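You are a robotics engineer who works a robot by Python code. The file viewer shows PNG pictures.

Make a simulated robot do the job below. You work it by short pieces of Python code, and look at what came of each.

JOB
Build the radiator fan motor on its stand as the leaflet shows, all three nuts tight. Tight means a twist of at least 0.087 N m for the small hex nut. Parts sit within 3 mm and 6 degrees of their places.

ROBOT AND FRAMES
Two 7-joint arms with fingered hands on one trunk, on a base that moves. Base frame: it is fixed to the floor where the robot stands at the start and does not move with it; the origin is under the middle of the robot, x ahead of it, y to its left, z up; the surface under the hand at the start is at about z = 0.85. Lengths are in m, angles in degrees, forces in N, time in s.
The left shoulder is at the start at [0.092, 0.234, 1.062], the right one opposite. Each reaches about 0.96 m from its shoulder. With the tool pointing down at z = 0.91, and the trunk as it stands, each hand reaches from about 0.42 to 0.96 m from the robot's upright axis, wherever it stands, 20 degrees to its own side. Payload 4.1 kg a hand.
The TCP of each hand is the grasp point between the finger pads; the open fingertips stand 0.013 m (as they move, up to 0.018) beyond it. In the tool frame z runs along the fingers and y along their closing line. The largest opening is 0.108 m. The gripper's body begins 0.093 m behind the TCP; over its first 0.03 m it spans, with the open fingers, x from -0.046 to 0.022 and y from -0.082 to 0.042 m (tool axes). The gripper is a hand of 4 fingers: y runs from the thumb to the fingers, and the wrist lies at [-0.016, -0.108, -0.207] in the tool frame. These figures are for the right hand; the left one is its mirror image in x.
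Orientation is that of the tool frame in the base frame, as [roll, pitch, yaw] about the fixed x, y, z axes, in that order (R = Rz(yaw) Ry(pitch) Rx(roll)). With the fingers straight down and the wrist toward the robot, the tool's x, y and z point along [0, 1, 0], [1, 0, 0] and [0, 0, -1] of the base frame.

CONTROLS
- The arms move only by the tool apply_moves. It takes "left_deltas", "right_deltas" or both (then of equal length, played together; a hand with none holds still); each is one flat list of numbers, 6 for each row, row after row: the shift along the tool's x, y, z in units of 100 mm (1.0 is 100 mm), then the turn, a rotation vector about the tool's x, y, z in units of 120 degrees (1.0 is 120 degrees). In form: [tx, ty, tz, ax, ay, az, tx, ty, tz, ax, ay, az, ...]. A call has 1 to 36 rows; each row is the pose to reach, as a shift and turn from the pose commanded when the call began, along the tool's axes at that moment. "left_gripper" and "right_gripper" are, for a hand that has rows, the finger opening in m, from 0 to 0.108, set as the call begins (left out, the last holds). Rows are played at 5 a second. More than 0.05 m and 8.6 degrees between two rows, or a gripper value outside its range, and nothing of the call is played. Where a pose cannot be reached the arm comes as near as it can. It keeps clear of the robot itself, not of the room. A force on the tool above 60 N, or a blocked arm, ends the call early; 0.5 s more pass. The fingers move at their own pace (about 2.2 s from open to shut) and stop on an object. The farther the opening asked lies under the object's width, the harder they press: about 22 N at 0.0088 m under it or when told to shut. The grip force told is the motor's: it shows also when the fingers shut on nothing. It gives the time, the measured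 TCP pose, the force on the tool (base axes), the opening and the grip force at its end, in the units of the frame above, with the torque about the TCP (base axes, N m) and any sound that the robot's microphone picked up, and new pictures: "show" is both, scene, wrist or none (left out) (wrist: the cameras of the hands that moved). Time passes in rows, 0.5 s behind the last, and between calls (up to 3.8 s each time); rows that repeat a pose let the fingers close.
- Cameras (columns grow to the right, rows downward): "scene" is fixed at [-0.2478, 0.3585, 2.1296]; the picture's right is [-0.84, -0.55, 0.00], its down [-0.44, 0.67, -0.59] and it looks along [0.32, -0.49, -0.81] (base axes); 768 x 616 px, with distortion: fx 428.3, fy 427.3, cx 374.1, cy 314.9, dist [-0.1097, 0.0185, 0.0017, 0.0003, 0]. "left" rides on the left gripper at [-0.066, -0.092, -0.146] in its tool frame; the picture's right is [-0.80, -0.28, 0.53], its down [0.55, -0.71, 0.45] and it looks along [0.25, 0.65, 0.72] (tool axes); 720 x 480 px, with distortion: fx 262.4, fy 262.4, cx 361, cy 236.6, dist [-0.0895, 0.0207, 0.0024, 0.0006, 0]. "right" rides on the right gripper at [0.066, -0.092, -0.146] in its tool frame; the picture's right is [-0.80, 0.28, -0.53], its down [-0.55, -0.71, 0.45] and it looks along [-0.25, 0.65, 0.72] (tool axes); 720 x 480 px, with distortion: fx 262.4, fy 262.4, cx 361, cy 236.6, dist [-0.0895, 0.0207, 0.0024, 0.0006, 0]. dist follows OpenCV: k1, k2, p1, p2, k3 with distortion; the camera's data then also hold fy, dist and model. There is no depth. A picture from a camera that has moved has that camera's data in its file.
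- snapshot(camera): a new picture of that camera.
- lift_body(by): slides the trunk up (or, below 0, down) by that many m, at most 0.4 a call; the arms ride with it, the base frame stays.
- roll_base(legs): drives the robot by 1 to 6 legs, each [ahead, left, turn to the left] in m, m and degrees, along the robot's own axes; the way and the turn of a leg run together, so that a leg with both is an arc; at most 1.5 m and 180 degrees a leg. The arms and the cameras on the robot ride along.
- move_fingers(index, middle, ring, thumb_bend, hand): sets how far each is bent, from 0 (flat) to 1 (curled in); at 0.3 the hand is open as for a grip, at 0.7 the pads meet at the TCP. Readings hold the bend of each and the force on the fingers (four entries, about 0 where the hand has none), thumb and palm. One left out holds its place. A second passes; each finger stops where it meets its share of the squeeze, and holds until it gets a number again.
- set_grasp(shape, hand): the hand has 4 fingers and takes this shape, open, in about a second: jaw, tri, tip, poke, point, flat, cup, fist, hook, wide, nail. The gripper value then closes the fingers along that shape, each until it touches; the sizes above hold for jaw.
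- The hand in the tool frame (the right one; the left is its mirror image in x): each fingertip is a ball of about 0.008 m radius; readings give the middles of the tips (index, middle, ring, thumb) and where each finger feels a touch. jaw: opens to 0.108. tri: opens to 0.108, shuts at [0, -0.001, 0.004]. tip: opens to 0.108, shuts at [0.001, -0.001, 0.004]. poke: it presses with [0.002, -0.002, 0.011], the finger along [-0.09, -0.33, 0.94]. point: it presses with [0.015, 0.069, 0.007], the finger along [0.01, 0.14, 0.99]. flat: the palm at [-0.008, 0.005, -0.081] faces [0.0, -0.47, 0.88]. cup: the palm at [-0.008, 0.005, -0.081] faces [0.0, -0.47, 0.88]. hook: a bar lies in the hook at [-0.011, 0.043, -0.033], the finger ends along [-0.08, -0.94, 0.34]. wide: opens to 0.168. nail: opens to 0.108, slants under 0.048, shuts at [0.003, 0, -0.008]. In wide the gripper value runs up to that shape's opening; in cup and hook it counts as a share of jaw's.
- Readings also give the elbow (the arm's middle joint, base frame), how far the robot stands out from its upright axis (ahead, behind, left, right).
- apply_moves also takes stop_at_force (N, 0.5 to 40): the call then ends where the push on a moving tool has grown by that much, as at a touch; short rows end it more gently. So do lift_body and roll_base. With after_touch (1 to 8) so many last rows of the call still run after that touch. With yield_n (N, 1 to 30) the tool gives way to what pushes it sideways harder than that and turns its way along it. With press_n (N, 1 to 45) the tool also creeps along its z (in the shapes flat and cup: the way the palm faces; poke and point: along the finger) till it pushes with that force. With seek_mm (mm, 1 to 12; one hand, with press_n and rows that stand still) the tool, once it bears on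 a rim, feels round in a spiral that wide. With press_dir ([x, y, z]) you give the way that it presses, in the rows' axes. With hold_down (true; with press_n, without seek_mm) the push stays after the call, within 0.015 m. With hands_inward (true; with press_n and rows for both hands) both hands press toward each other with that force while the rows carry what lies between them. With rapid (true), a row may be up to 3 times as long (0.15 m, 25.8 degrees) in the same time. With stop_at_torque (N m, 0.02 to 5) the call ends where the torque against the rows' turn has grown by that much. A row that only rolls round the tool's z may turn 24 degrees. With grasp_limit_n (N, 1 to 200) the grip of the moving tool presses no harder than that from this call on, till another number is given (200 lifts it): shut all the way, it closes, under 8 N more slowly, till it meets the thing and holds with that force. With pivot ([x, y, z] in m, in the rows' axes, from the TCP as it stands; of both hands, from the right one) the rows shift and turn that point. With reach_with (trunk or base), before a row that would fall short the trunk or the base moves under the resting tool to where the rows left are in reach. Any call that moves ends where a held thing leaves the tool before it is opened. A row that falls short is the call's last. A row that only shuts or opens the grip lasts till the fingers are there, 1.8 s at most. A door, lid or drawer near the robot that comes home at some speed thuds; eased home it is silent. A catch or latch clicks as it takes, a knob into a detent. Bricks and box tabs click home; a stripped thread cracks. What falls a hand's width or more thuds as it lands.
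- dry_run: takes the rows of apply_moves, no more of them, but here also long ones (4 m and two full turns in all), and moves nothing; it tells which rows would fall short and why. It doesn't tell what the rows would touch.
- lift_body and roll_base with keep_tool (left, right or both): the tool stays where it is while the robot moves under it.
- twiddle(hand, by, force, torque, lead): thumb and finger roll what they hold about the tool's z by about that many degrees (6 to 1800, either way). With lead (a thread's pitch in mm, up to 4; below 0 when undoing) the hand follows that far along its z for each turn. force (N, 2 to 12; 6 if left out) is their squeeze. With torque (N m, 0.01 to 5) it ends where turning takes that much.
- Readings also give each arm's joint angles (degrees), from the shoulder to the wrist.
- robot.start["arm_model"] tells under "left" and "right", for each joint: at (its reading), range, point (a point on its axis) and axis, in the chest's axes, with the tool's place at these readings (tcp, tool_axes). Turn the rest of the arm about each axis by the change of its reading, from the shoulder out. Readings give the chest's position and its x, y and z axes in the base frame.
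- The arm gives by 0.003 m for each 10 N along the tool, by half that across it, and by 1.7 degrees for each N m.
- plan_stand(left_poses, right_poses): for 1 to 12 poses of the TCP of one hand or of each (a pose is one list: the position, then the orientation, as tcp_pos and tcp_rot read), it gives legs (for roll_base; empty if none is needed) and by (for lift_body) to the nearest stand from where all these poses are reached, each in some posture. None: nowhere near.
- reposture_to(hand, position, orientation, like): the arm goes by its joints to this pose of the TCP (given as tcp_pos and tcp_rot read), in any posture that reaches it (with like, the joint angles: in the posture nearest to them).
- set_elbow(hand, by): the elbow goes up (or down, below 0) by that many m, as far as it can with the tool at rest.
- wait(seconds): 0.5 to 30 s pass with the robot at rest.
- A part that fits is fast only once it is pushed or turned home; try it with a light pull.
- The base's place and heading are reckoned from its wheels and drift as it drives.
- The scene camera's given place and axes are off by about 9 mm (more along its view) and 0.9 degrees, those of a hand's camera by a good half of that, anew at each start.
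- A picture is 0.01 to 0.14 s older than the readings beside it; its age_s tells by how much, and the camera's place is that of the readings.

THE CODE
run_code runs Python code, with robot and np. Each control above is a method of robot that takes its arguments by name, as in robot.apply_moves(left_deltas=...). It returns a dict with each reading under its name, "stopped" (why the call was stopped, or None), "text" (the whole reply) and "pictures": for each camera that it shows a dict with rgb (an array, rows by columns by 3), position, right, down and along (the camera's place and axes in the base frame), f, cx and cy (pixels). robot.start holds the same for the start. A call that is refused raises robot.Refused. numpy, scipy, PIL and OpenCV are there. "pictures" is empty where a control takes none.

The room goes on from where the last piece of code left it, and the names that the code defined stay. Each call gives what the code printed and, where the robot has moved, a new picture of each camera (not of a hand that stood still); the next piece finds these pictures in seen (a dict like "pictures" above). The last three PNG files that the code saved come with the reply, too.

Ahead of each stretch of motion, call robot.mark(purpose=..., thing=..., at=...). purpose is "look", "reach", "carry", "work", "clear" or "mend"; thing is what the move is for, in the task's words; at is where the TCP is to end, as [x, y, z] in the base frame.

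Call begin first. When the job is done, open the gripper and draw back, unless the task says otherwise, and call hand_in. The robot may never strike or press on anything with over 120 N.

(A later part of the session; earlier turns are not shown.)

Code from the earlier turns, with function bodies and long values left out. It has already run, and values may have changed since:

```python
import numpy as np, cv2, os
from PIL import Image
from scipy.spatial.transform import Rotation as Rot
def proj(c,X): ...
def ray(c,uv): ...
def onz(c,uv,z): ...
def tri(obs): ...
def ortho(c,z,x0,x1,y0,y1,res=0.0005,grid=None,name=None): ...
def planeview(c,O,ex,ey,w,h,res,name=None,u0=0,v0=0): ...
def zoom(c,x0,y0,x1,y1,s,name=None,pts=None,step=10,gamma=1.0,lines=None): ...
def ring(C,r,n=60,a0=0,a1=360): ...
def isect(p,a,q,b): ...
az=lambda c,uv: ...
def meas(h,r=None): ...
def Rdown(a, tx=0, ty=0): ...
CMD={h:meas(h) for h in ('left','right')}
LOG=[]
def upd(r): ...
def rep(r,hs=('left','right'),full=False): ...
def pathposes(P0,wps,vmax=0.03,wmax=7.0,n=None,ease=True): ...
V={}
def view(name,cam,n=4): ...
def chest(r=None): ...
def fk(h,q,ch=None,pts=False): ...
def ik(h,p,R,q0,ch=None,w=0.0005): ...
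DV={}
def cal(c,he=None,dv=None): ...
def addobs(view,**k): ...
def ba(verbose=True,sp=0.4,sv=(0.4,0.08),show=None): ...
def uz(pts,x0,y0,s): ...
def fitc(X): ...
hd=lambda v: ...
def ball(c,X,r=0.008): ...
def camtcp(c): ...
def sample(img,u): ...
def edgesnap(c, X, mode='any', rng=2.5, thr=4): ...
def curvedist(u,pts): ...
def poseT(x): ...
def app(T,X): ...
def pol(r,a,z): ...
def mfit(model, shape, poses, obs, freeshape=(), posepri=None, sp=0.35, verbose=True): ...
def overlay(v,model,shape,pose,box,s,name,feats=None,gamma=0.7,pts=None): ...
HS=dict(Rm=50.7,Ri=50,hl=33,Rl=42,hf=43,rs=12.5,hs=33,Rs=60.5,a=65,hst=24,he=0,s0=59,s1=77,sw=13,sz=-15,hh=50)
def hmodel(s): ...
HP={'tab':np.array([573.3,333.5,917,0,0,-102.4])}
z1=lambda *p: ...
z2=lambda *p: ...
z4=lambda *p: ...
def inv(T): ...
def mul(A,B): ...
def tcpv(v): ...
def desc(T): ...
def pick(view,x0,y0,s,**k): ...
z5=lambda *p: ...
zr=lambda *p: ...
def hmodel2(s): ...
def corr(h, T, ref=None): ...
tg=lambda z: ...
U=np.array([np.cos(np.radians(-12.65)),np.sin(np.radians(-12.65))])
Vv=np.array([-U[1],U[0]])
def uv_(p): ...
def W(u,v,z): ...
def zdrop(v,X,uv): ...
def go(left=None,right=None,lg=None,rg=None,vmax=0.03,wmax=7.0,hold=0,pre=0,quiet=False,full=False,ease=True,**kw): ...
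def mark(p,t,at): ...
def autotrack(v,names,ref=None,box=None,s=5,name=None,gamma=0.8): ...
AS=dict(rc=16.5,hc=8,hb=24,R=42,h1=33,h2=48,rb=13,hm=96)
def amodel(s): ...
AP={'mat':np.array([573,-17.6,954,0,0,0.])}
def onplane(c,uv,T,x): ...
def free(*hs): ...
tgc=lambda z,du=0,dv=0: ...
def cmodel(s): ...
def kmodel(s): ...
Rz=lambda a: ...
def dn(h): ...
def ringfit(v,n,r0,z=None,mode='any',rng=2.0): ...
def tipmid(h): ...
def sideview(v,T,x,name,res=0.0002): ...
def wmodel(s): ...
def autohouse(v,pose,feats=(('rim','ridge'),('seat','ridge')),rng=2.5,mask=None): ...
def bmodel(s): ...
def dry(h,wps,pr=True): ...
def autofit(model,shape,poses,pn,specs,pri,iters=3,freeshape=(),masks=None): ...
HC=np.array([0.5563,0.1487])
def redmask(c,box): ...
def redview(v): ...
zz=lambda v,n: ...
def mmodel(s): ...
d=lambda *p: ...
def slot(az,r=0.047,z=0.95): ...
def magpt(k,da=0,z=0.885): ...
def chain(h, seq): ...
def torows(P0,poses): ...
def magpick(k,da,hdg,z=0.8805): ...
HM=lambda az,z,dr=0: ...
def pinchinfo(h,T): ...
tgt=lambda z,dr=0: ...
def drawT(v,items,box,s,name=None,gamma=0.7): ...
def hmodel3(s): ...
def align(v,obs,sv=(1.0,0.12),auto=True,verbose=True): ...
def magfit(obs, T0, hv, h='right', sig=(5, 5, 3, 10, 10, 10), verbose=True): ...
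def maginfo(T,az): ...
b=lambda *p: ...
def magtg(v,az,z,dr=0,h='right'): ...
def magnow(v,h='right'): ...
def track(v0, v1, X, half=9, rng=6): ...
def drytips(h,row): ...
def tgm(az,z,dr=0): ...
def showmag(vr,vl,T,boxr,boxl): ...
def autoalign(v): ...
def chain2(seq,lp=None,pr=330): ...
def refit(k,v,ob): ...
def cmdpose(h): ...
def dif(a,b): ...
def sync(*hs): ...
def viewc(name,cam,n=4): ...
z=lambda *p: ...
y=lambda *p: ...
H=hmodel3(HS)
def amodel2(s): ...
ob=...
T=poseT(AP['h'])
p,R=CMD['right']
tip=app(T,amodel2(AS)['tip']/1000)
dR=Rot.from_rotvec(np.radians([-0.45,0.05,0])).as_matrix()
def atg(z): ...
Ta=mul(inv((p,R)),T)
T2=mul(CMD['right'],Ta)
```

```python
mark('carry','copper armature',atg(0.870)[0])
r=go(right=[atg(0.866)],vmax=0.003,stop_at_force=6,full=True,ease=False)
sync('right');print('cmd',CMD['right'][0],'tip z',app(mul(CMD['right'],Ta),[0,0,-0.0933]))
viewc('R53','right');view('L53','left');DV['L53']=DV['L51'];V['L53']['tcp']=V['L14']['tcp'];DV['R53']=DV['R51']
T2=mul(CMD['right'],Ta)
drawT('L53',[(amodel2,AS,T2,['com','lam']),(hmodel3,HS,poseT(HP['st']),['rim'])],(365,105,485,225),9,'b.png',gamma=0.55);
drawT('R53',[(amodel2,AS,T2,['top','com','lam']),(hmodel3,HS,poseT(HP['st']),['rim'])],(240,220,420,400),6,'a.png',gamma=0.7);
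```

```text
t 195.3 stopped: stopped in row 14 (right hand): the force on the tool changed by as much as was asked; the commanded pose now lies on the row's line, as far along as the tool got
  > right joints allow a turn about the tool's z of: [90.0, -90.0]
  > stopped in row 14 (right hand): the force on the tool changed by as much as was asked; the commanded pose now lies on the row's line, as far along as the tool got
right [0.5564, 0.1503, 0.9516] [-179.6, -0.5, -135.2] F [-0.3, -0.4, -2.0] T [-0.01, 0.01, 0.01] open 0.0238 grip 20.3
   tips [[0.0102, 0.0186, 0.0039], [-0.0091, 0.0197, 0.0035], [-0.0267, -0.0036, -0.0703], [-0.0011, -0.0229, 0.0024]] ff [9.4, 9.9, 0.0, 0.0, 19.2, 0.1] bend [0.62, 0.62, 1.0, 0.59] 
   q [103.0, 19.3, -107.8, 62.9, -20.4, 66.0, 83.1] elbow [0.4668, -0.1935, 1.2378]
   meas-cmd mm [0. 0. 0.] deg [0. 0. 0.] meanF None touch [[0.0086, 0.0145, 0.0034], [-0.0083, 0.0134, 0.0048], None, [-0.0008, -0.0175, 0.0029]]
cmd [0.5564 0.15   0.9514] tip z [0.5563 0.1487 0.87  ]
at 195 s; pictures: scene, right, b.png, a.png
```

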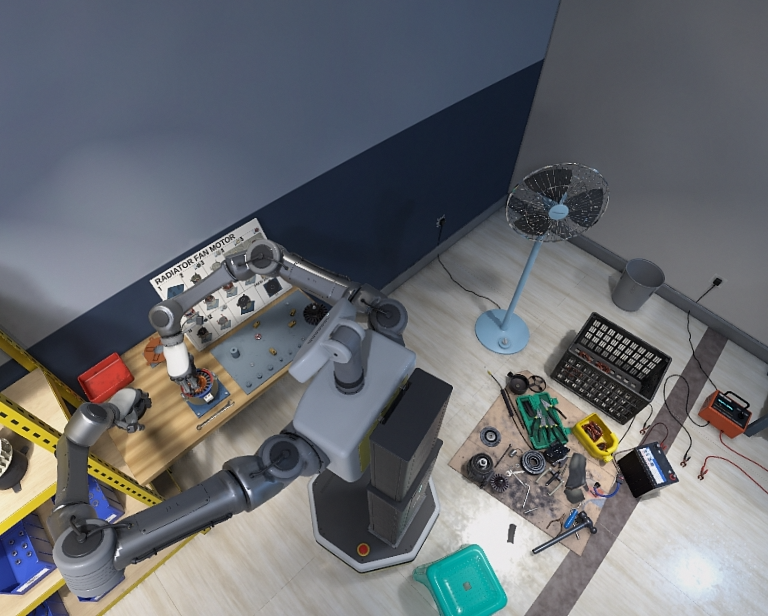

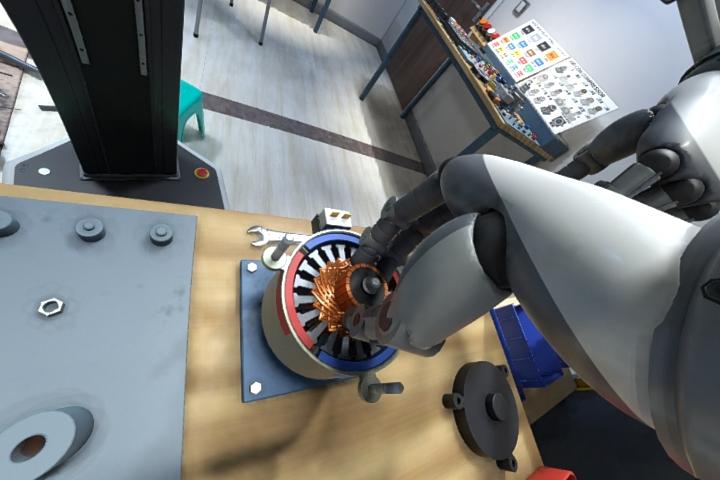

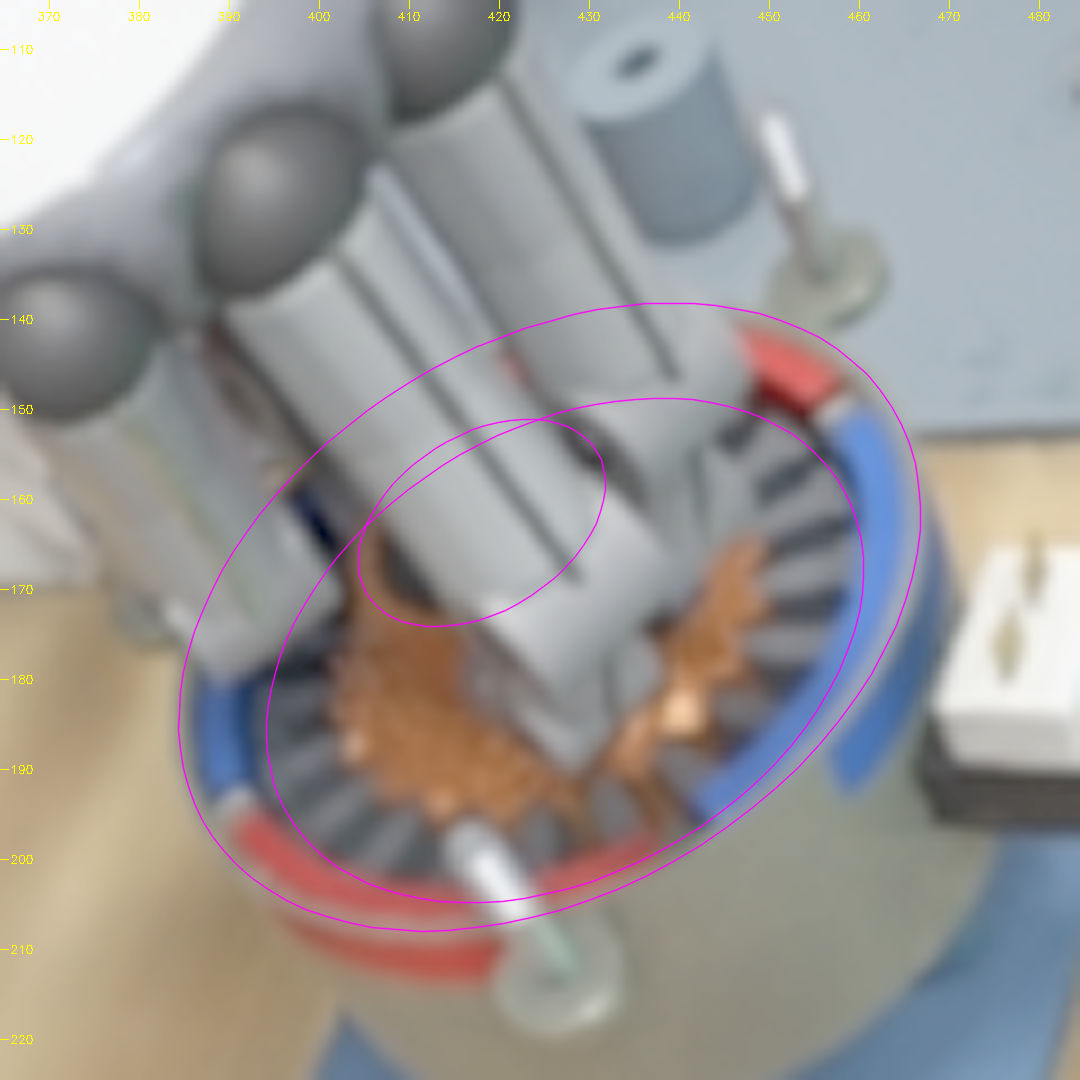

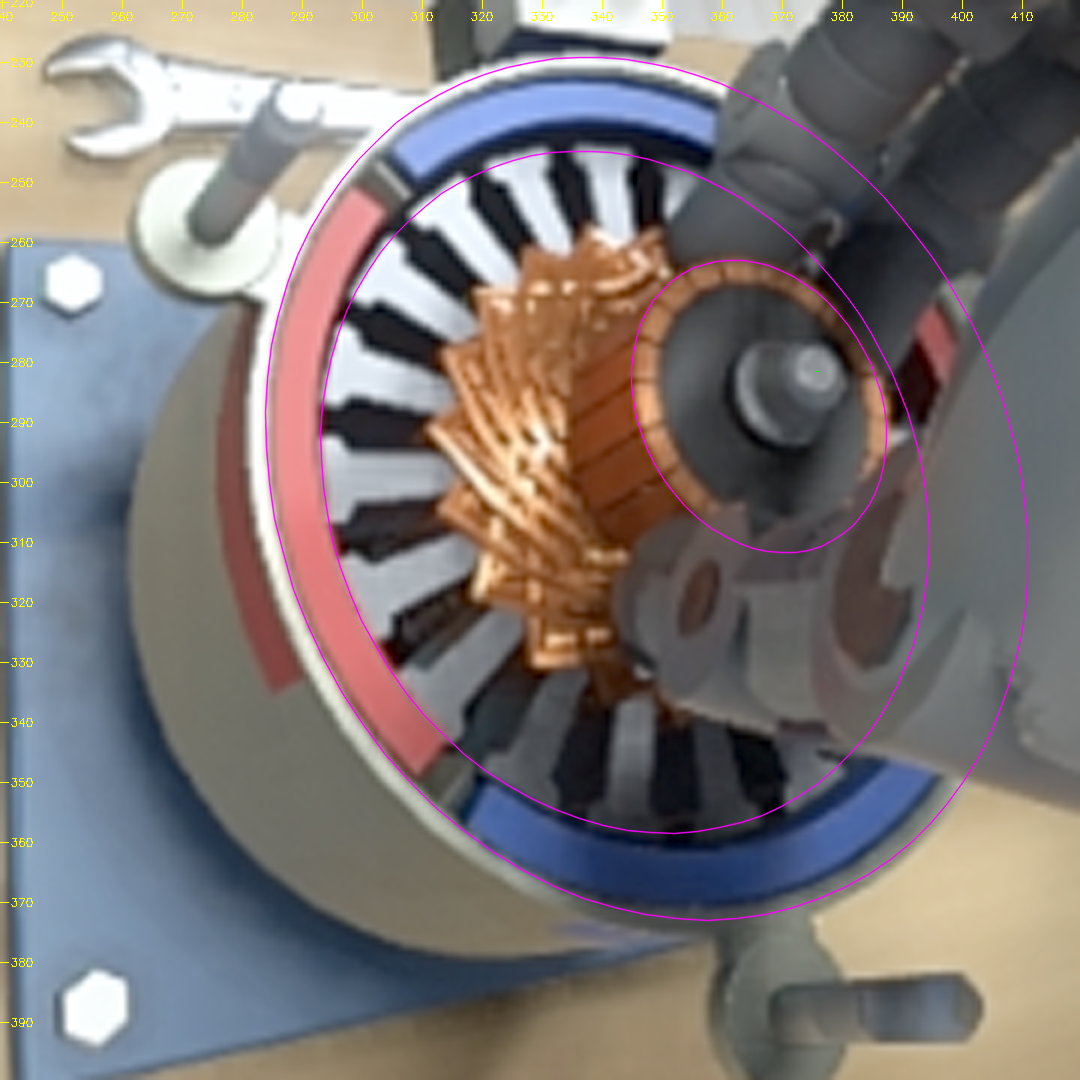

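```python
zoom(V['R33'],235,115,350,210,9,'a.png',gamma=0.8)
zoom(V['R46'],430,345,530,480,7,'b.png',gamma=0.8)
for v in V:
    if v[0] in 'RL' and 'tcp' in V[v] and '_' not in v:
        try:
            c=cal(v);P=np.array([0.8125,0.118,0.869]);u=proj(c,P);d=(P-c['position'])
            if d@c['along']>0.05 and 20<u[0]<700 and 20<u[1]<460: print(v,np.round(u),round(np.linalg.norm(d),2),end='; ')
        except Exception as e: pass
```

```text
L0 [477. 206.] 0.53; R0 [118. 115.] 0.55; L1 [595. 129.] 0.42; L2 [654.  87.] 0.37; L3 [676.  36.] 0.34; L4 [668.  58.] 0.35; L5 [264. 282.] 0.45; R1 [367. 120.] 0.58; L6 [247. 276.] 0.43; R2 [367. 120.] 0.58; L7 [249. 276.] 0.44; R3 [367. 120.] 0.58; L8 [263. 308.] 0.47; R4 [367. 120.] 0.58; R5 [367. 120.] 0.58; R6 [367. 120.] 0.58; R7 [367. 120.] 0.58; L12 [381. 406.] 0.51; R8 [367. 120.] 0.58; L13 [376. 410.] 0.5; R9 [367. 120.] 0.58; L14 [314. 205.] 0.53; R10 [367. 120.] 0.58; R11 [373.  84.] 0.48; L15 [314. 205.] 0.53; R14 [368. 155.] 0.42; L16 [314. 205.] 0.53; R15 [384. 140.] 0.4; L17 [314. 205.] 0.53; R16 [384. 138.] 0.4; L18 [314. 205.] 0.53; R17 [355. 164.] 0.45; L19 [314. 205.] 0.53; R18 [406. 106.] 0.51; R19 [416.  93.] 0.5; R20 [409. 100.] 0.5; L20 [314. 205.] 0.53; R21 [115. 237.] 0.52; L21 [314. 205.] 0.53; R22 [121. 216.] 0.5; L22 [314. 205.] 0.53; R23 [125. 222.] 0.5; L23 [314. 205.] 0.53; R24 [397. 155.] 0.41; L24 [314. 205.] 0.53; R25 [398. 152.] 0.4; L25 [314. 205.] 0.53; R26 [399. 152.] 0.4; L26 [314. 205.] 0.53; R26r [399. 152.] 0.4; L26r [314. 205.] 0.53; L28 [314. 205.] 0.53; R31 [293. 171.] 0.39; L31 [315. 205.] 0.53; R31r [293. 171.] 0.39; L31r [315. 204.] 0.53; R32 [300. 158.] 0.36; L32 [315. 205.] 0.53; R33 [301. 159.] 0.37; L33 [315. 205.] 0.53; R33r [301. 159.] 0.37; L36 [315. 204.] 0.53; L36r [314.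 204.] 0.53; L37 [315. 204.] 0.53; L38 [315. 204.] 0.53; L41 [315. 204.] 0.53; L41r [314. 204.] 0.53; L42 [315. 204.] 0.53; L43 [315. 204.] 0.53; R44 [468. 142.] 0.64; L44 [315. 205.] 0.53; L44r [314. 205.] 0.53; R45 [478. 134.] 0.63; R46 [476. 414.] 0.41; L46 [315. 205.] 0.53; R46r [477. 414.] 0.41; R47 [494. 419.] 0.4; R48 [490. 417.] 0.4; L48 [315. 205.] 0.53; R48r [490. 417.] 0.4; L49 [314. 205.] 0.53; L49r [314. 204.] 0.53; L50 [314. 205.] 0.53; L51 [314. 204.] 0.53; L51r [314. 204.] 0.53; L52 [314. 204.] 0.53; L53 [314. 204.] 0.53;
at 195 s; pictures: a.png, b.png
```

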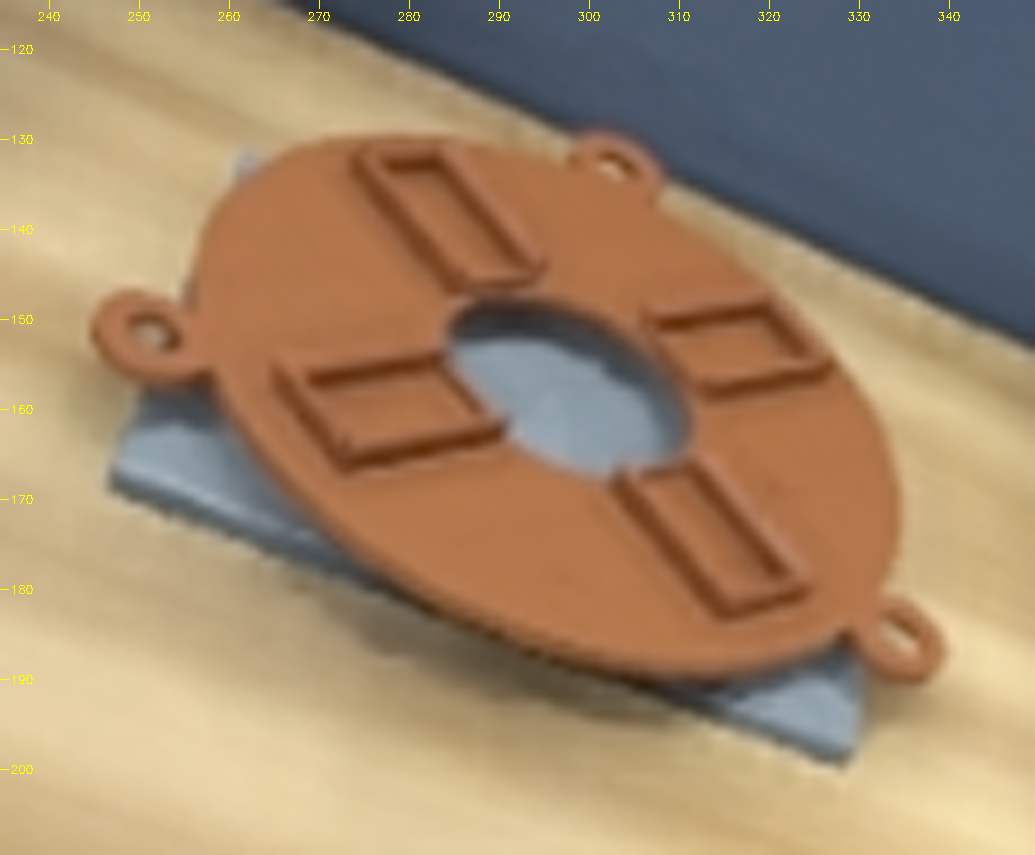

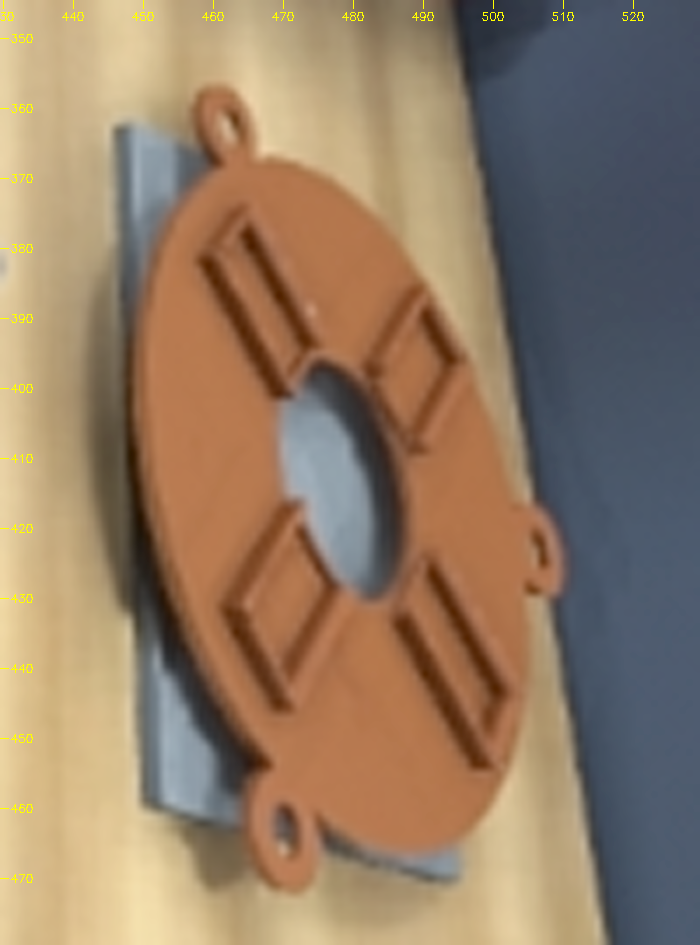

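```python
def rect(az,r0,r1,w,z):
    a=np.radians(az);e=np.array([np.cos(a),np.sin(a),0]);t=np.array([-np.sin(a),np.cos(a),0]);Z=np.array([0,0,z])
    c=[r0*e-w*t+Z,r1*e-w*t+Z,r1*e+w*t+Z,r0*e+w*t+Z]
    return np.vstack([np.linspace(c[i],c[(i+1)%4],8,endpoint=False) for i in range(4)]+[c[0]]),c
def pmodel(s):
    M={'out':ring((0,0,0),s['Ro'],120),'outb':ring((0,0,-s['t']),s['Ro'],120),'in':ring((0,0,0),s['ri'],60)}
    for k,a in (('B',0),('L',s['a']),('R',-s['a'])):
        M['h'+k]=pol(s['Rs'],a,0);M['e'+k]=ring(pol(s['Rs'],a,0),s['re'],30);M['eh'+k]=ring(pol(s['Rs'],a,0),s['rh'],20)
    for a in (45,135,225,315):
        M['p%d'%a],c=rect(a,s['r0'],s['r1'],s['w'],s['ph'])
        for i in range(4): M['p%d_%d'%(a,i)]=c[i]
    return M
PS=dict(Ro=52.5,t=2.5,ri=19,a=115,Rs=60.7,re=7,rh=3.4,r0=19,r1=48,w=8.5,ph=3)
PP={'rest':np.array([816,121,869,0,0,-12.6])}
z=lambda *p:uz(p,235,115,9);y=lambda *p:uz(p,430,345,7)
ob=[('R33','rest','hL',z((155,331))[0]),('R33','rest','hR',z((897,631))[0]),('R33','rest','hB',z((615,163))[0]),
('R46','rest','hL',y((228,125))[0]),('R46','rest','hR',y((286,829))[0]),('R46','rest','hB',y((537,549))[0]),
('R33','rest','out',z((197,270),(215,205),(270,158),(350,135),(450,135),(540,152),(690,222),(770,285),(845,375),(888,460),(900,530))),
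('R46','rest','out',y((290,162),(340,190),(400,255),(450,335),(490,430),(528,640),(520,720),(490,805),(440,848),(380,848))),
('R33','rest','outb',z((240,420),(300,498),(380,572),(480,632),(580,668),(680,680),(770,668))),
('R46','rest','outb',y((165,232),(140,310),(133,400),(143,500),(170,610),(215,700))),
('R33','rest','in',z((445,330),(470,303),(540,296),(610,320),(665,365),(692,420),(680,455),(520,440),(570,472),(465,385))),
('R46','rest','in',y((278,430),(290,500),(340,590),(375,600),(403,560),(405,490),(375,405),(330,360))),
]
mfit(pmodel,PS,PP,ob,freeshape=('Ro','t','ri','Rs','a'),posepri={'rest':(PP['rest'].copy(),[9,9,5,0.3,0.3,5])})
F=['out','in','eB','eL','eR','ehB','ehL','ehR','p45','p135','p225','p315']
drawT('R33',[(pmodel,PS,poseT(PP['rest']),F)],(235,115,350,210),9,'a.png',gamma=0.8)
drawT('R46',[(pmodel,PS,poseT(PP['rest']),F)],(430,345,530,480),7,'b.png',gamma=0.8)
def uvof(P,c): d=P[:2]-c[:2];return np.round(np.array([d@U[:2],d@Vv[:2],P[2]])*1000,1)
pc=PP['rest'][:3]/1000
for n,a,b in (('FL top',(110,465),(114,127)),('FR bot',(843,768),(143,805))):
    print(n,tri([cal('R33'),cal('R46')],[z(a)[0],y(b)[0]]))
```

```text
R33 hL 2 [ 0.3 -0.9]
   R33 hR 2 [ 1.  -0.5]
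   R33 hB 2 [ 1.1 -0.8]
   R46 hL 2 [-0.7  0.2]
   R46 hR 2 [-1.1 -0.1]
   R46 hB 2 [-1.1 -0.3]
   R33 out 11 mean -0.81 rms 0.96
   R46 out 10 mean 0.64 rms 0.84
   R33 outb 7 mean 0.90 rms 1.14
   R46 outb 6 mean -0.76 rms 0.88
   R33 in 10 mean -0.20 rms 0.93
   R46 in 8 mean 0.01 rms 0.64
{'Ro': '55.58+-0.19', 't': '3.07+-0.44', 'ri': '19.62+-0.18', 'Rs': '62.21+-0.28', 'a': '115.16+-0.48'}
rest [821.76 119.9  865.65  -0.16   0.01 -12.73] +- [0.64 0.14 0.43 0.19 0.23 0.27]
Traceback (most recent call last):
  File "code128", line 32, in <module>
    print(n,tri([cal('R33'),cal('R46')],[z(a)[0],y(b)[0]]))
            ~~~^^^^^^^^^^^^^^^^^^^^^^^^^^^^^^^^^^^^^^^^^^^
TypeError: tri() takes 1 positional argument but 2 were given
at 195 s; pictures: a.png, b.png
```

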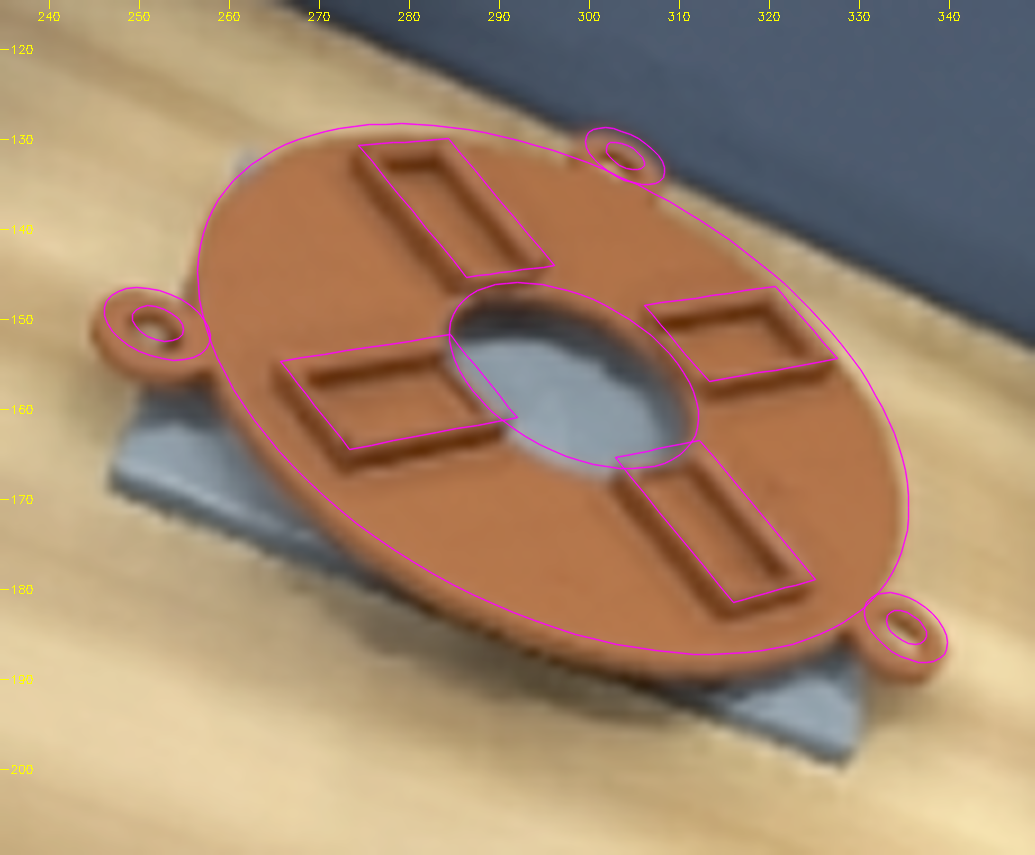

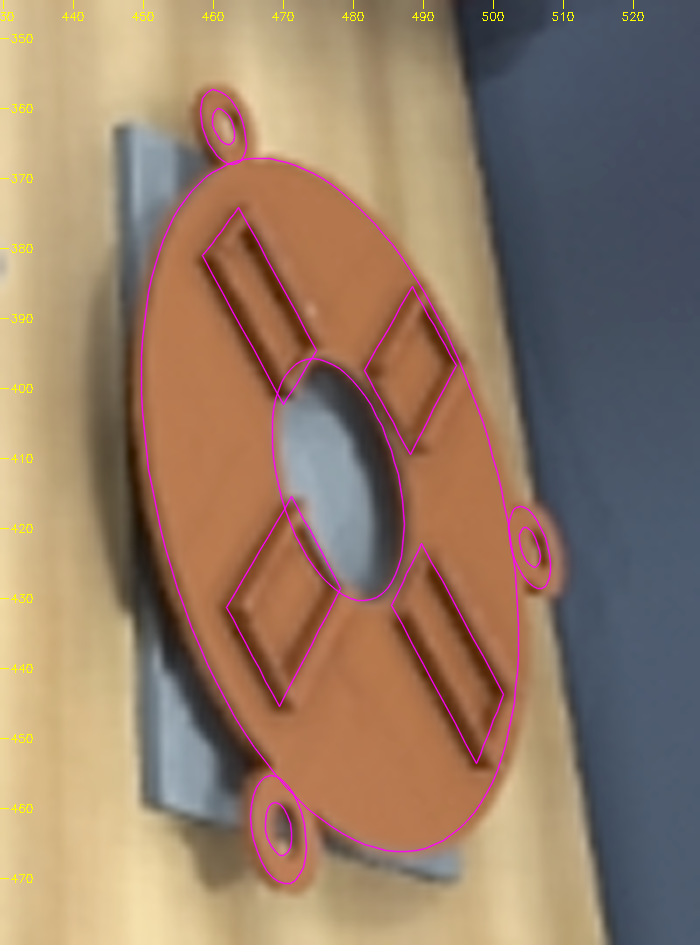

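```python
PS['Rs']=60.7;PS['a']=115
mfit(pmodel,PS,PP,ob,freeshape=('Ro','t','ri'),posepri={'rest':(PP['rest'].copy(),[9,9,5,0.2,0.2,5])},verbose=False)
pc=PP['rest'][:3]/1000
for zz in (0.852,0.858,0.864):
    print(zz,[uvof(onz(cal(v),uv,zz),pc) for v,uv in (('R33',z((110,465))[0]),('R46',y((114,127))[0]),('R33',z((110,492))[0]),('R33',z((843,768))[0]),('R46',y((143,805))[0]),('R46',y((460,880))[0]),('R33',z((243,152))[0]))])
print('table edge',[uvof(onz(cal(v),uv,0.852),pc) for v,uv in (('R33',z((280,0))[0]),('R33',z((1035,345))[0]),('R46',y((455,0))[0]),('R46',y((610,940))[0]))])
Image.fromarray(V['L5']['rgb']).resize((1440,960),Image.BICUBIC).save('a.png')
Image.fromarray(V['R48']['rgb']).resize((1440,960),Image.BICUBIC).save('b.png')
Image.fromarray(V['R44']['rgb']).resize((1440,960),Image.BICUBIC).save('c.png')
```

```text
{'Ro': '55.54+-0.19', 't': '2.92+-0.38', 'ri': '19.58+-0.17'}
rest [820.84 119.98 866.22  -0.24  -0.04 -12.56] +- [0.6  0.14 0.42 0.16 0.16 0.29]
0.852 [array([-40.6,  56. , 852. ]), array([-42.2,  53.7, 852. ]), array([-45.6,  54.8, 852. ]), array([-45.2, -53.3, 852. ]), array([-41.8, -55.8, 852. ]), array([ 45.6, -55.4, 852. ]), array([ 39.4,  55.7, 852. ])]
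0.858 [array([-47.3,  55.6, 858. ]), array([-49.6,  50.3, 858. ]), array([-52.3,  54.4, 858. ]), array([-51.8, -50.8, 858. ]), array([-49.2, -56.5, 858. ]), array([ 36.1, -56.1, 858. ]), array([ 30.6,  55.3, 858. ])]
0.864 [array([-54.1,  55.3, 864. ]), array([-56.9,  47. , 864. ]), array([-58.9,  54.1, 864. ]), array([-58.5, -48.4, 864. ]), array([-56.5, -57.2, 864. ]), array([ 26.7, -56.8, 864. ]), array([ 21.8,  54.9, 864. ])]
table edge [array([ 85.1,  59.7, 852. ]), array([ 87. , -85.9, 852. ]), array([ 93.6, 126.7, 852. ]), array([ 93.2, -58.9, 852. ])]
at 195 s; pictures: a.png, b.png, c.png
```

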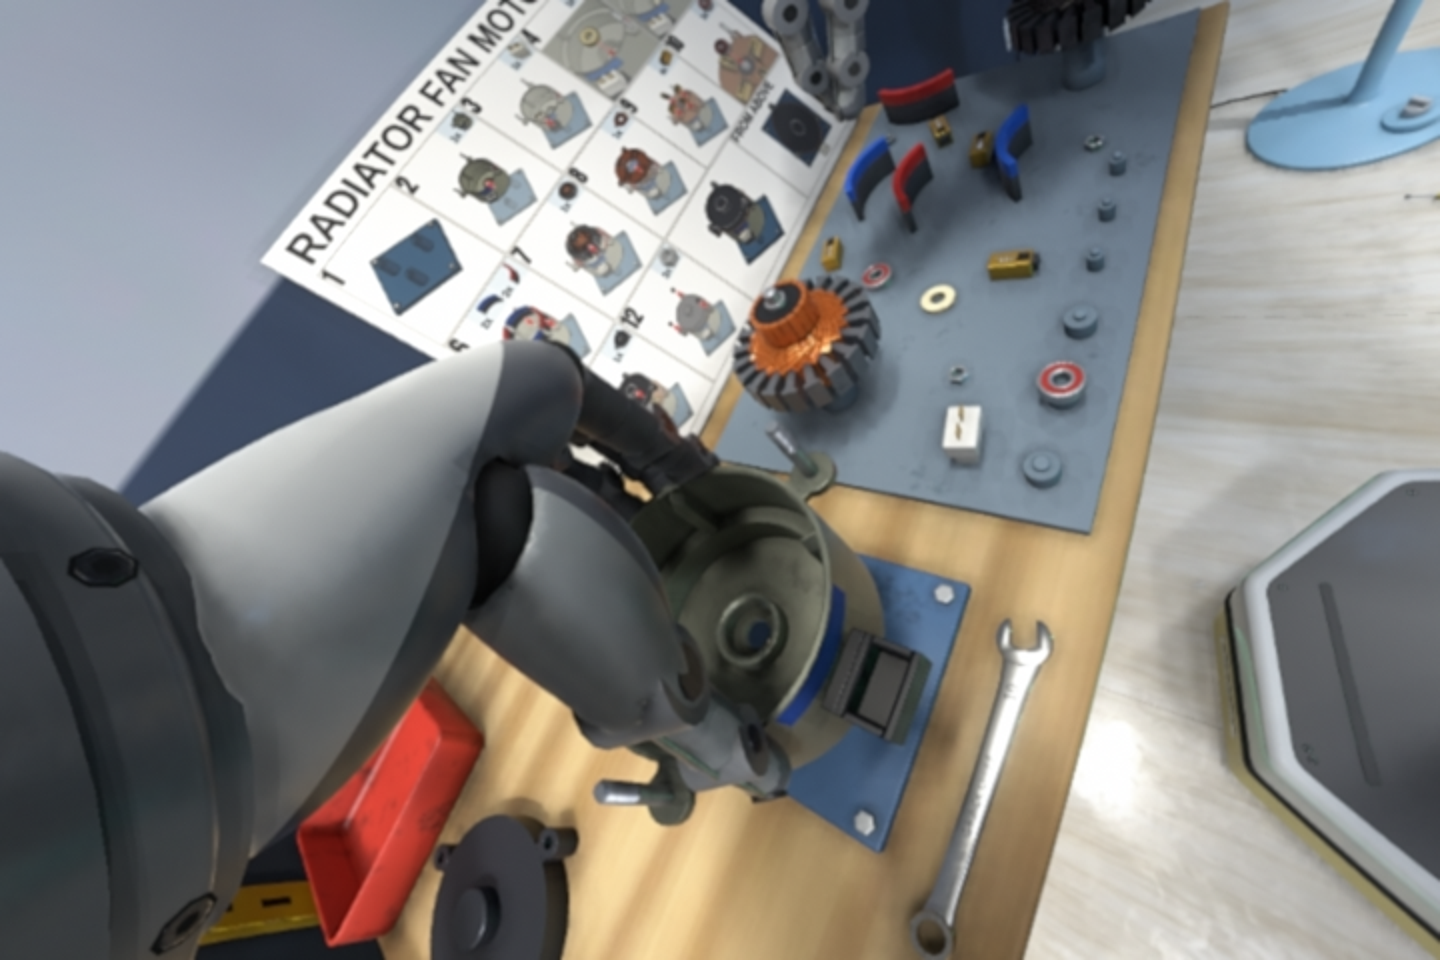

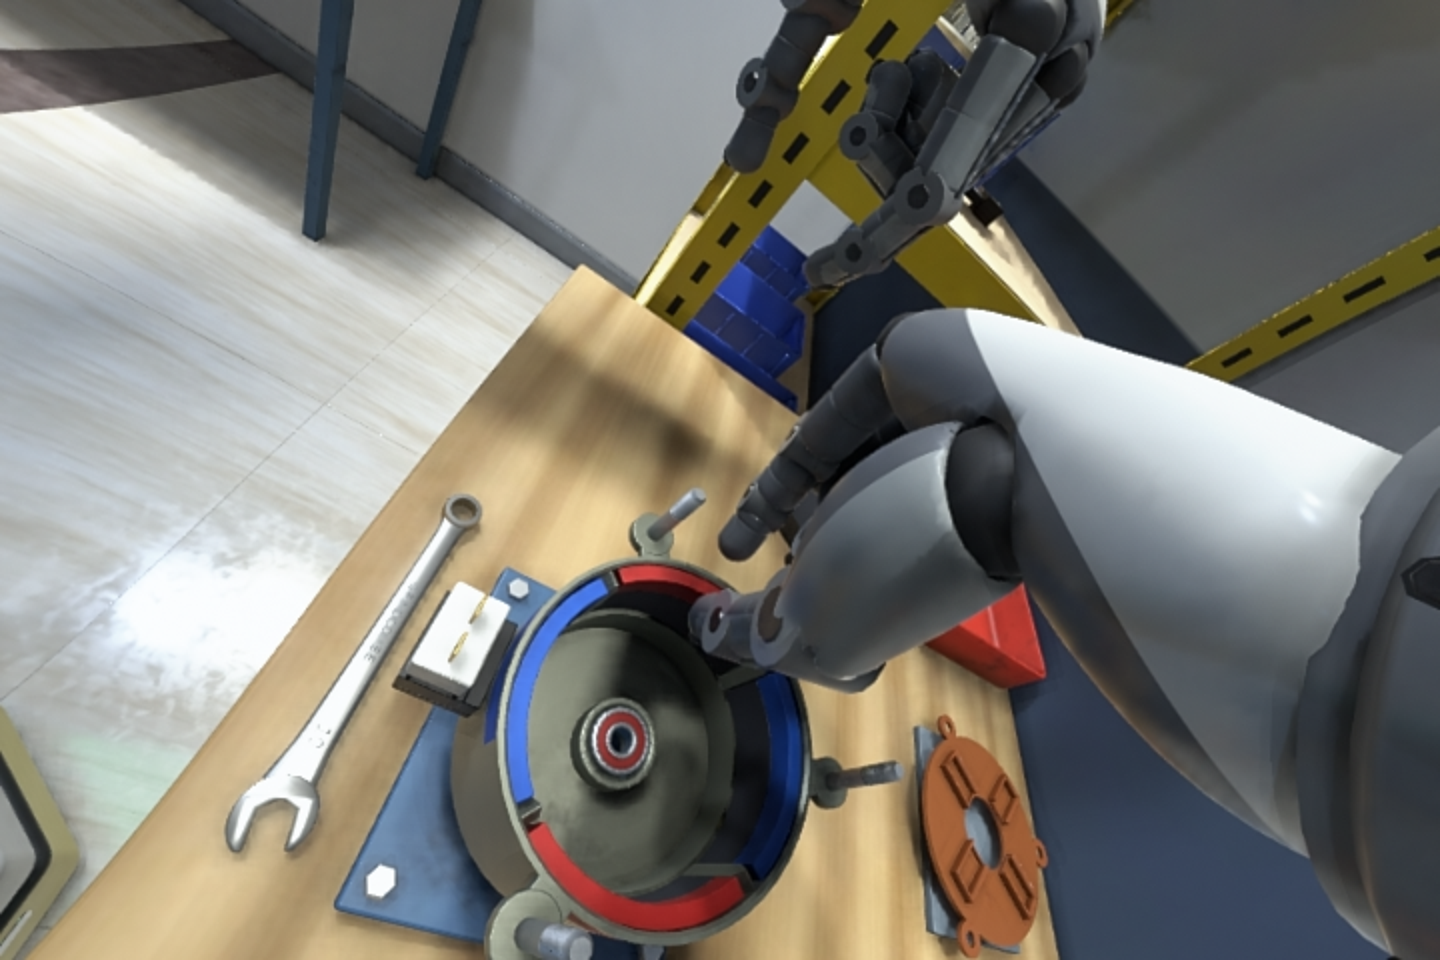

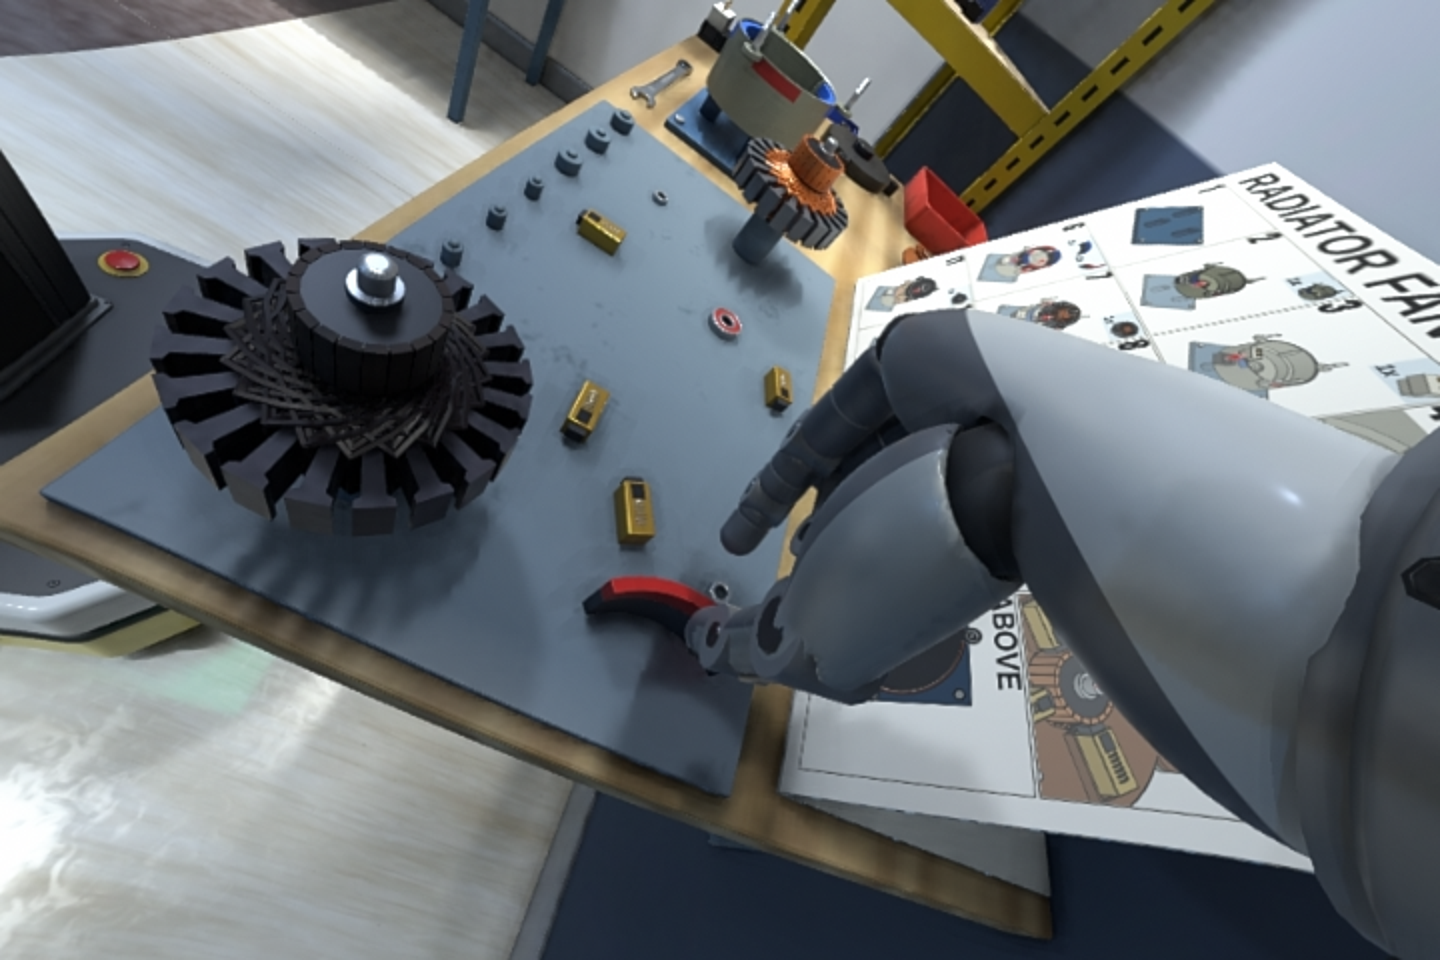

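```python
h2=lambda p:(np.array(p)+0.5)/2-0.5
print('wall base',[uvof(onz(cal('R44'),h2(p),zz),pc) for p in ((505,958),(573,785)) for zz in (0,)],[uvof(onz(cal('R44'),h2(p),0.1),pc) for p in ((545,958),(597,792))])
view('S53','scene')
print([uvof(onz(cal('S53'),p,0.0),pc) for p in ((438,262),(480,228),(510,205))])
# paint line on the wall
for v,p in (('R44',(1130,92)),('R44',(1215,172)),('L5',(285,278)),('L5',(130,475))):
    c=cal(v);d=ray(c,h2(p))[0];print(v,[uvof(c['position']+d*((uu-(c['position']-pc)[:2]@U[:2])/(d[:2]@U[:2])),pc) for uu in (0.1,0.15,0.2)])
zoom(V['R53'],430,345,550,480,7,'a.png',gamma=0.6)
zoom(V['R33'],0,100,160,245,7,'b.png',gamma=0.6);
```

```text
wall base [array([  72.6, -711.8,    0. ]), array([  78.9, -457. ,    0. ])] [array([  98.1, -686.6,  100. ]), array([  90.8, -464.1,  100. ])]
[array([   34.4, -1706.4,     0. ]), array([   40.1, -2188.7,     0. ]), array([   36.1, -2572.8,     0. ])]
R44 [array([ 100. ,  320.8, 1109.2]), array([ 150. ,  447. , 1117.7]), array([ 200. ,  573.2, 1126.1])]
R44 [array([ 100. ,   30.6, 1101.9]), array([ 150. ,  115.4, 1109.3]), array([ 200. ,  200.1, 1116.7])]
L5 [array([ 100. , -111.3, 1098.4]), array([ 150. , -119.8, 1096.6]), array([ 200. , -128.3, 1094.7])]
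L5 [array([ 100. ,   51.5, 1101.4]), array([ 150. ,   59.7, 1099.9]), array([ 200. ,   68. , 1098.3])]
at 195 s; pictures: a.png, b.png
```

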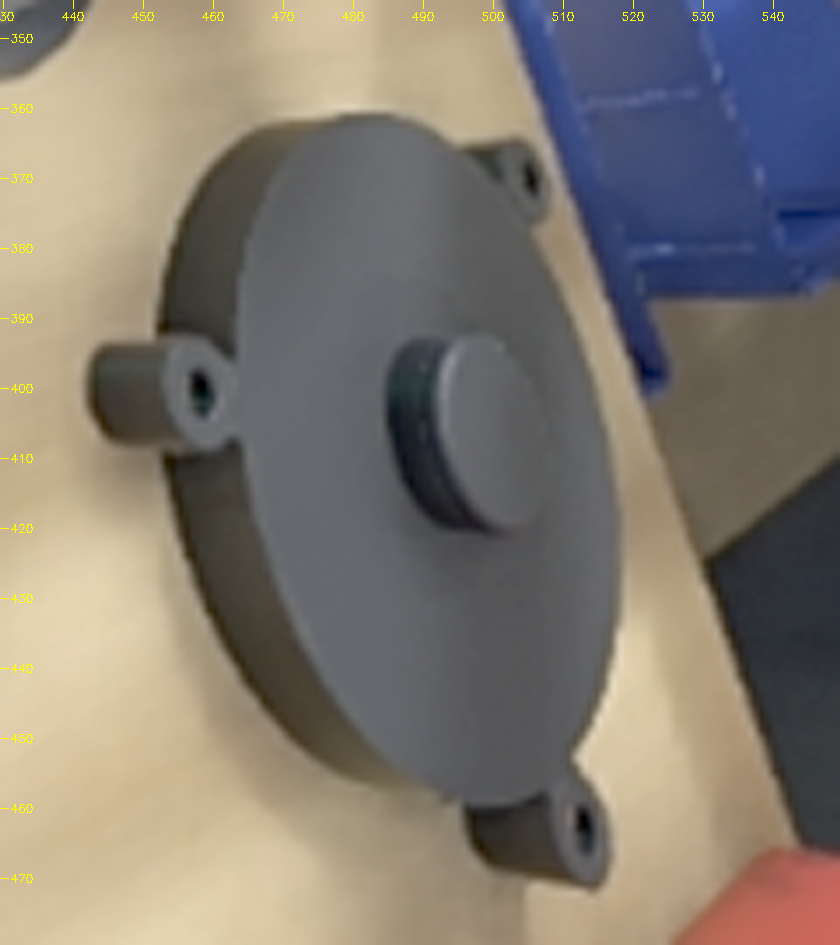

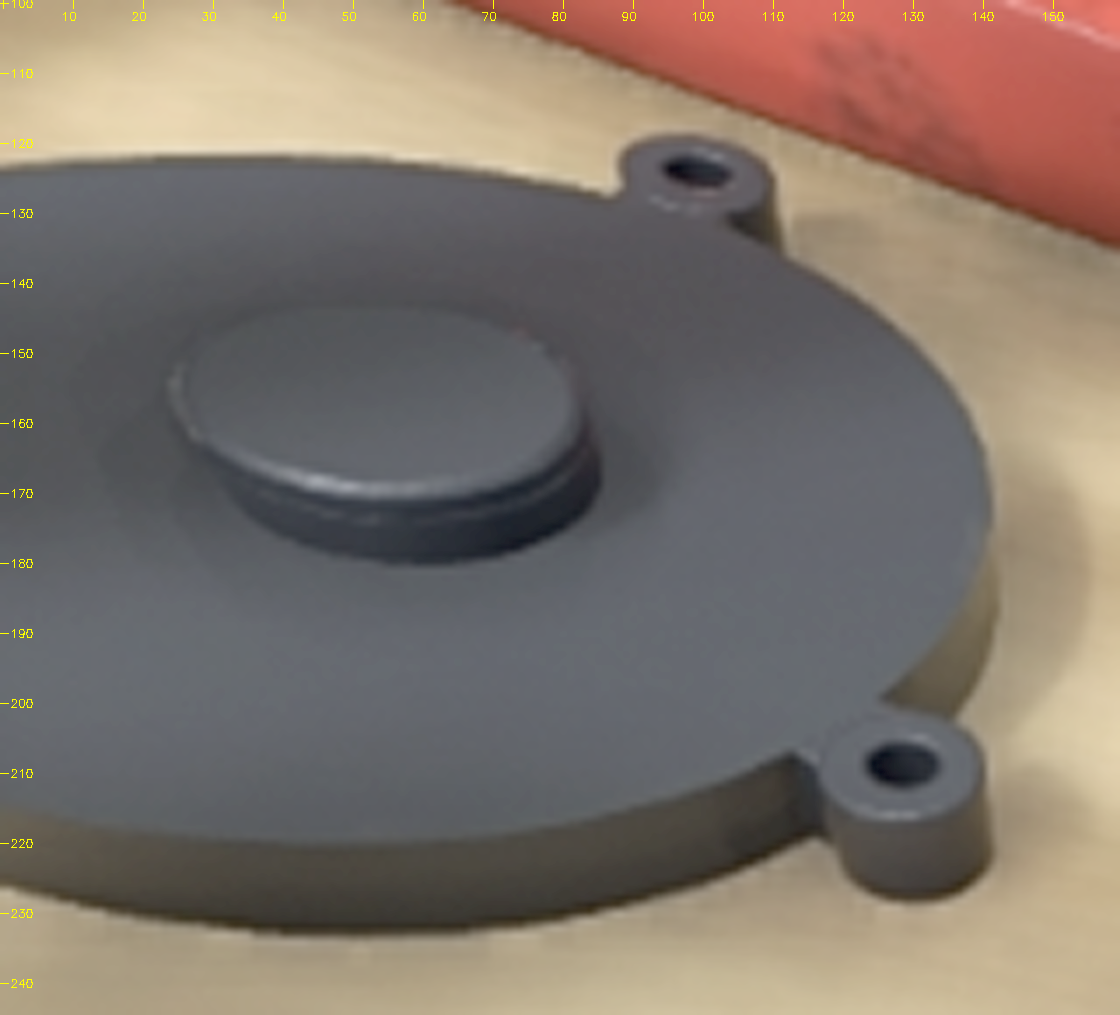

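```python
last=None
for l in LOG:
    if l.get('left_shape')=='wide':
        k=(l['left_fingertips'],l['left_opening'])
        if k!=last: print(l['time_s'],l['left_opening'],l['left_fingertips'],l['left_bend'],l['left_finger forces'],l.get('left_touch'))
        last=k
print(CMD['left'][0],hd(CMD['left'][1][:,1]))
for hdg in (-52,):
    chain('left',[(np.array([0.70,0.22,1.0]),hdg),(np.array([0.82,0.12,0.92]),hdg),(np.array([0.82,0.12,0.867]),hdg),(np.array([0.80,0.125,0.99]),hdg),(np.r_[HC+[0,0.0],0.99]+[0,0.16,0],hdg)])
```

```text
2.9 0.1641 [[-0.0092, 0.0899, -0.0167], [0.0099, 0.0894, -0.0167], [0.0284, 0.0892, -0.0205], [0.0101, -0.0897, -0.0166]] [0.13, 0.15, 0.12, 0.0] [0.0, 0.0, 0.0, 0.0, 0.1, 0.0] None
5.4 0.1392 [[-0.0095, 0.0787, -0.0054], [0.0108, 0.0783, -0.0057], [0.0282, 0.0792, -0.0106], [0.0094, -0.0765, -0.0061]] [0.22, 0.22, 0.2, 0.0] [0.1, 0.1, 0.1, 0.0, 0.0, 0.0] None
11.3 0.1038 [[-0.0091, 0.0567, 0.0051], [0.0104, 0.058, 0.005], [0.0275, 0.0546, 0.0006], [0.0067, -0.0581, 0.0033]] [0.31, 0.33, 0.35, 0.32] [16.7, 5.3, 2.5, 0.0, 20.8, 0.0] [[-0.007, 0.0489, -0.0043], [0.0092, 0.0515, 0.0054], [0.0275, 0.0507, 0.0006], [0.0065, -0.0507, -0.0059]]
13.0 0.1038 [[-0.0095, 0.0558, 0.0045], [0.0104, 0.058, 0.005], [0.0275, 0.0546, 0.0006], [0.0067, -0.0581, 0.0033]] [0.32, 0.33, 0.35, 0.31] [12.2, 5.5, 2.9, 0.1, 20.3, 0.1] [[-0.0087, 0.0494, -0.0028], [0.0095, 0.0522, 0.0039], [0.0263, 0.0496, 0.0003], [0.0074, -0.0516, -0.0052]]
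17.6 0.1027 [[-0.0095, 0.0558, 0.0045], [0.0098, 0.0571, 0.0053], [0.0262, 0.0547, 0.0006], [0.0067, -0.0581, 0.0033]] [0.32, 0.33, 0.35, 0.33] [12.9, 5.6, 2.9, 0.0, 21.2, 0.0] [[-0.0081, 0.0483, -0.0022], [0.0088, 0.0531, 0.0054], [0.0266, 0.0499, 0.0004], [0.0065, -0.0512, -0.0051]]
20.4 0.1027 [[-0.0095, 0.0558, 0.0045], [0.0096, 0.0559, 0.0054], [0.0262, 0.0547, 0.0006], [0.0067, -0.0581, 0.0033]] [0.32, 0.33, 0.35, 0.33] [12.7, 5.9, 2.9, 0.1, 21.3, 0.0] [[-0.0078, 0.0484, -0.0027], [0.0096, 0.0519, 0.0044], [0.0256, 0.0501, 0.0007], [0.0073, -0.051, -0.0047]]
21.9 0.1029 [[-0.0095, 0.0558, 0.0045], [0.0102, 0.0571, 0.0048], [0.0273, 0.0554, -0.0002], [0.0067, -0.0581, 0.0033]] [0.32, 0.33, 0.35, 0.33] [13.0, 5.4, 2.7, 0.0, 20.8, 0.1] [[-0.0077, 0.0484, -0.0029], [0.009, 0.0515, 0.0053], [0.0265, 0.0491, 0.0001], [0.0067, -0.0517, -0.0064]]
25.9 0.1285 [[-0.0088, 0.0706, -0.0026], [0.0091, 0.072, -0.0019], [0.0277, 0.0716, -0.0045], [0.009, -0.0712, -0.0037]] [0.26, 0.25, 0.24, 0.03] [0.1, 0.2, 0.1, 0.1, 0.0, 0.0] None
[0.5497 0.3212 1.019 ] -54.7514708140195
5 every row is in reach
at 195 s; pictures: scene
```

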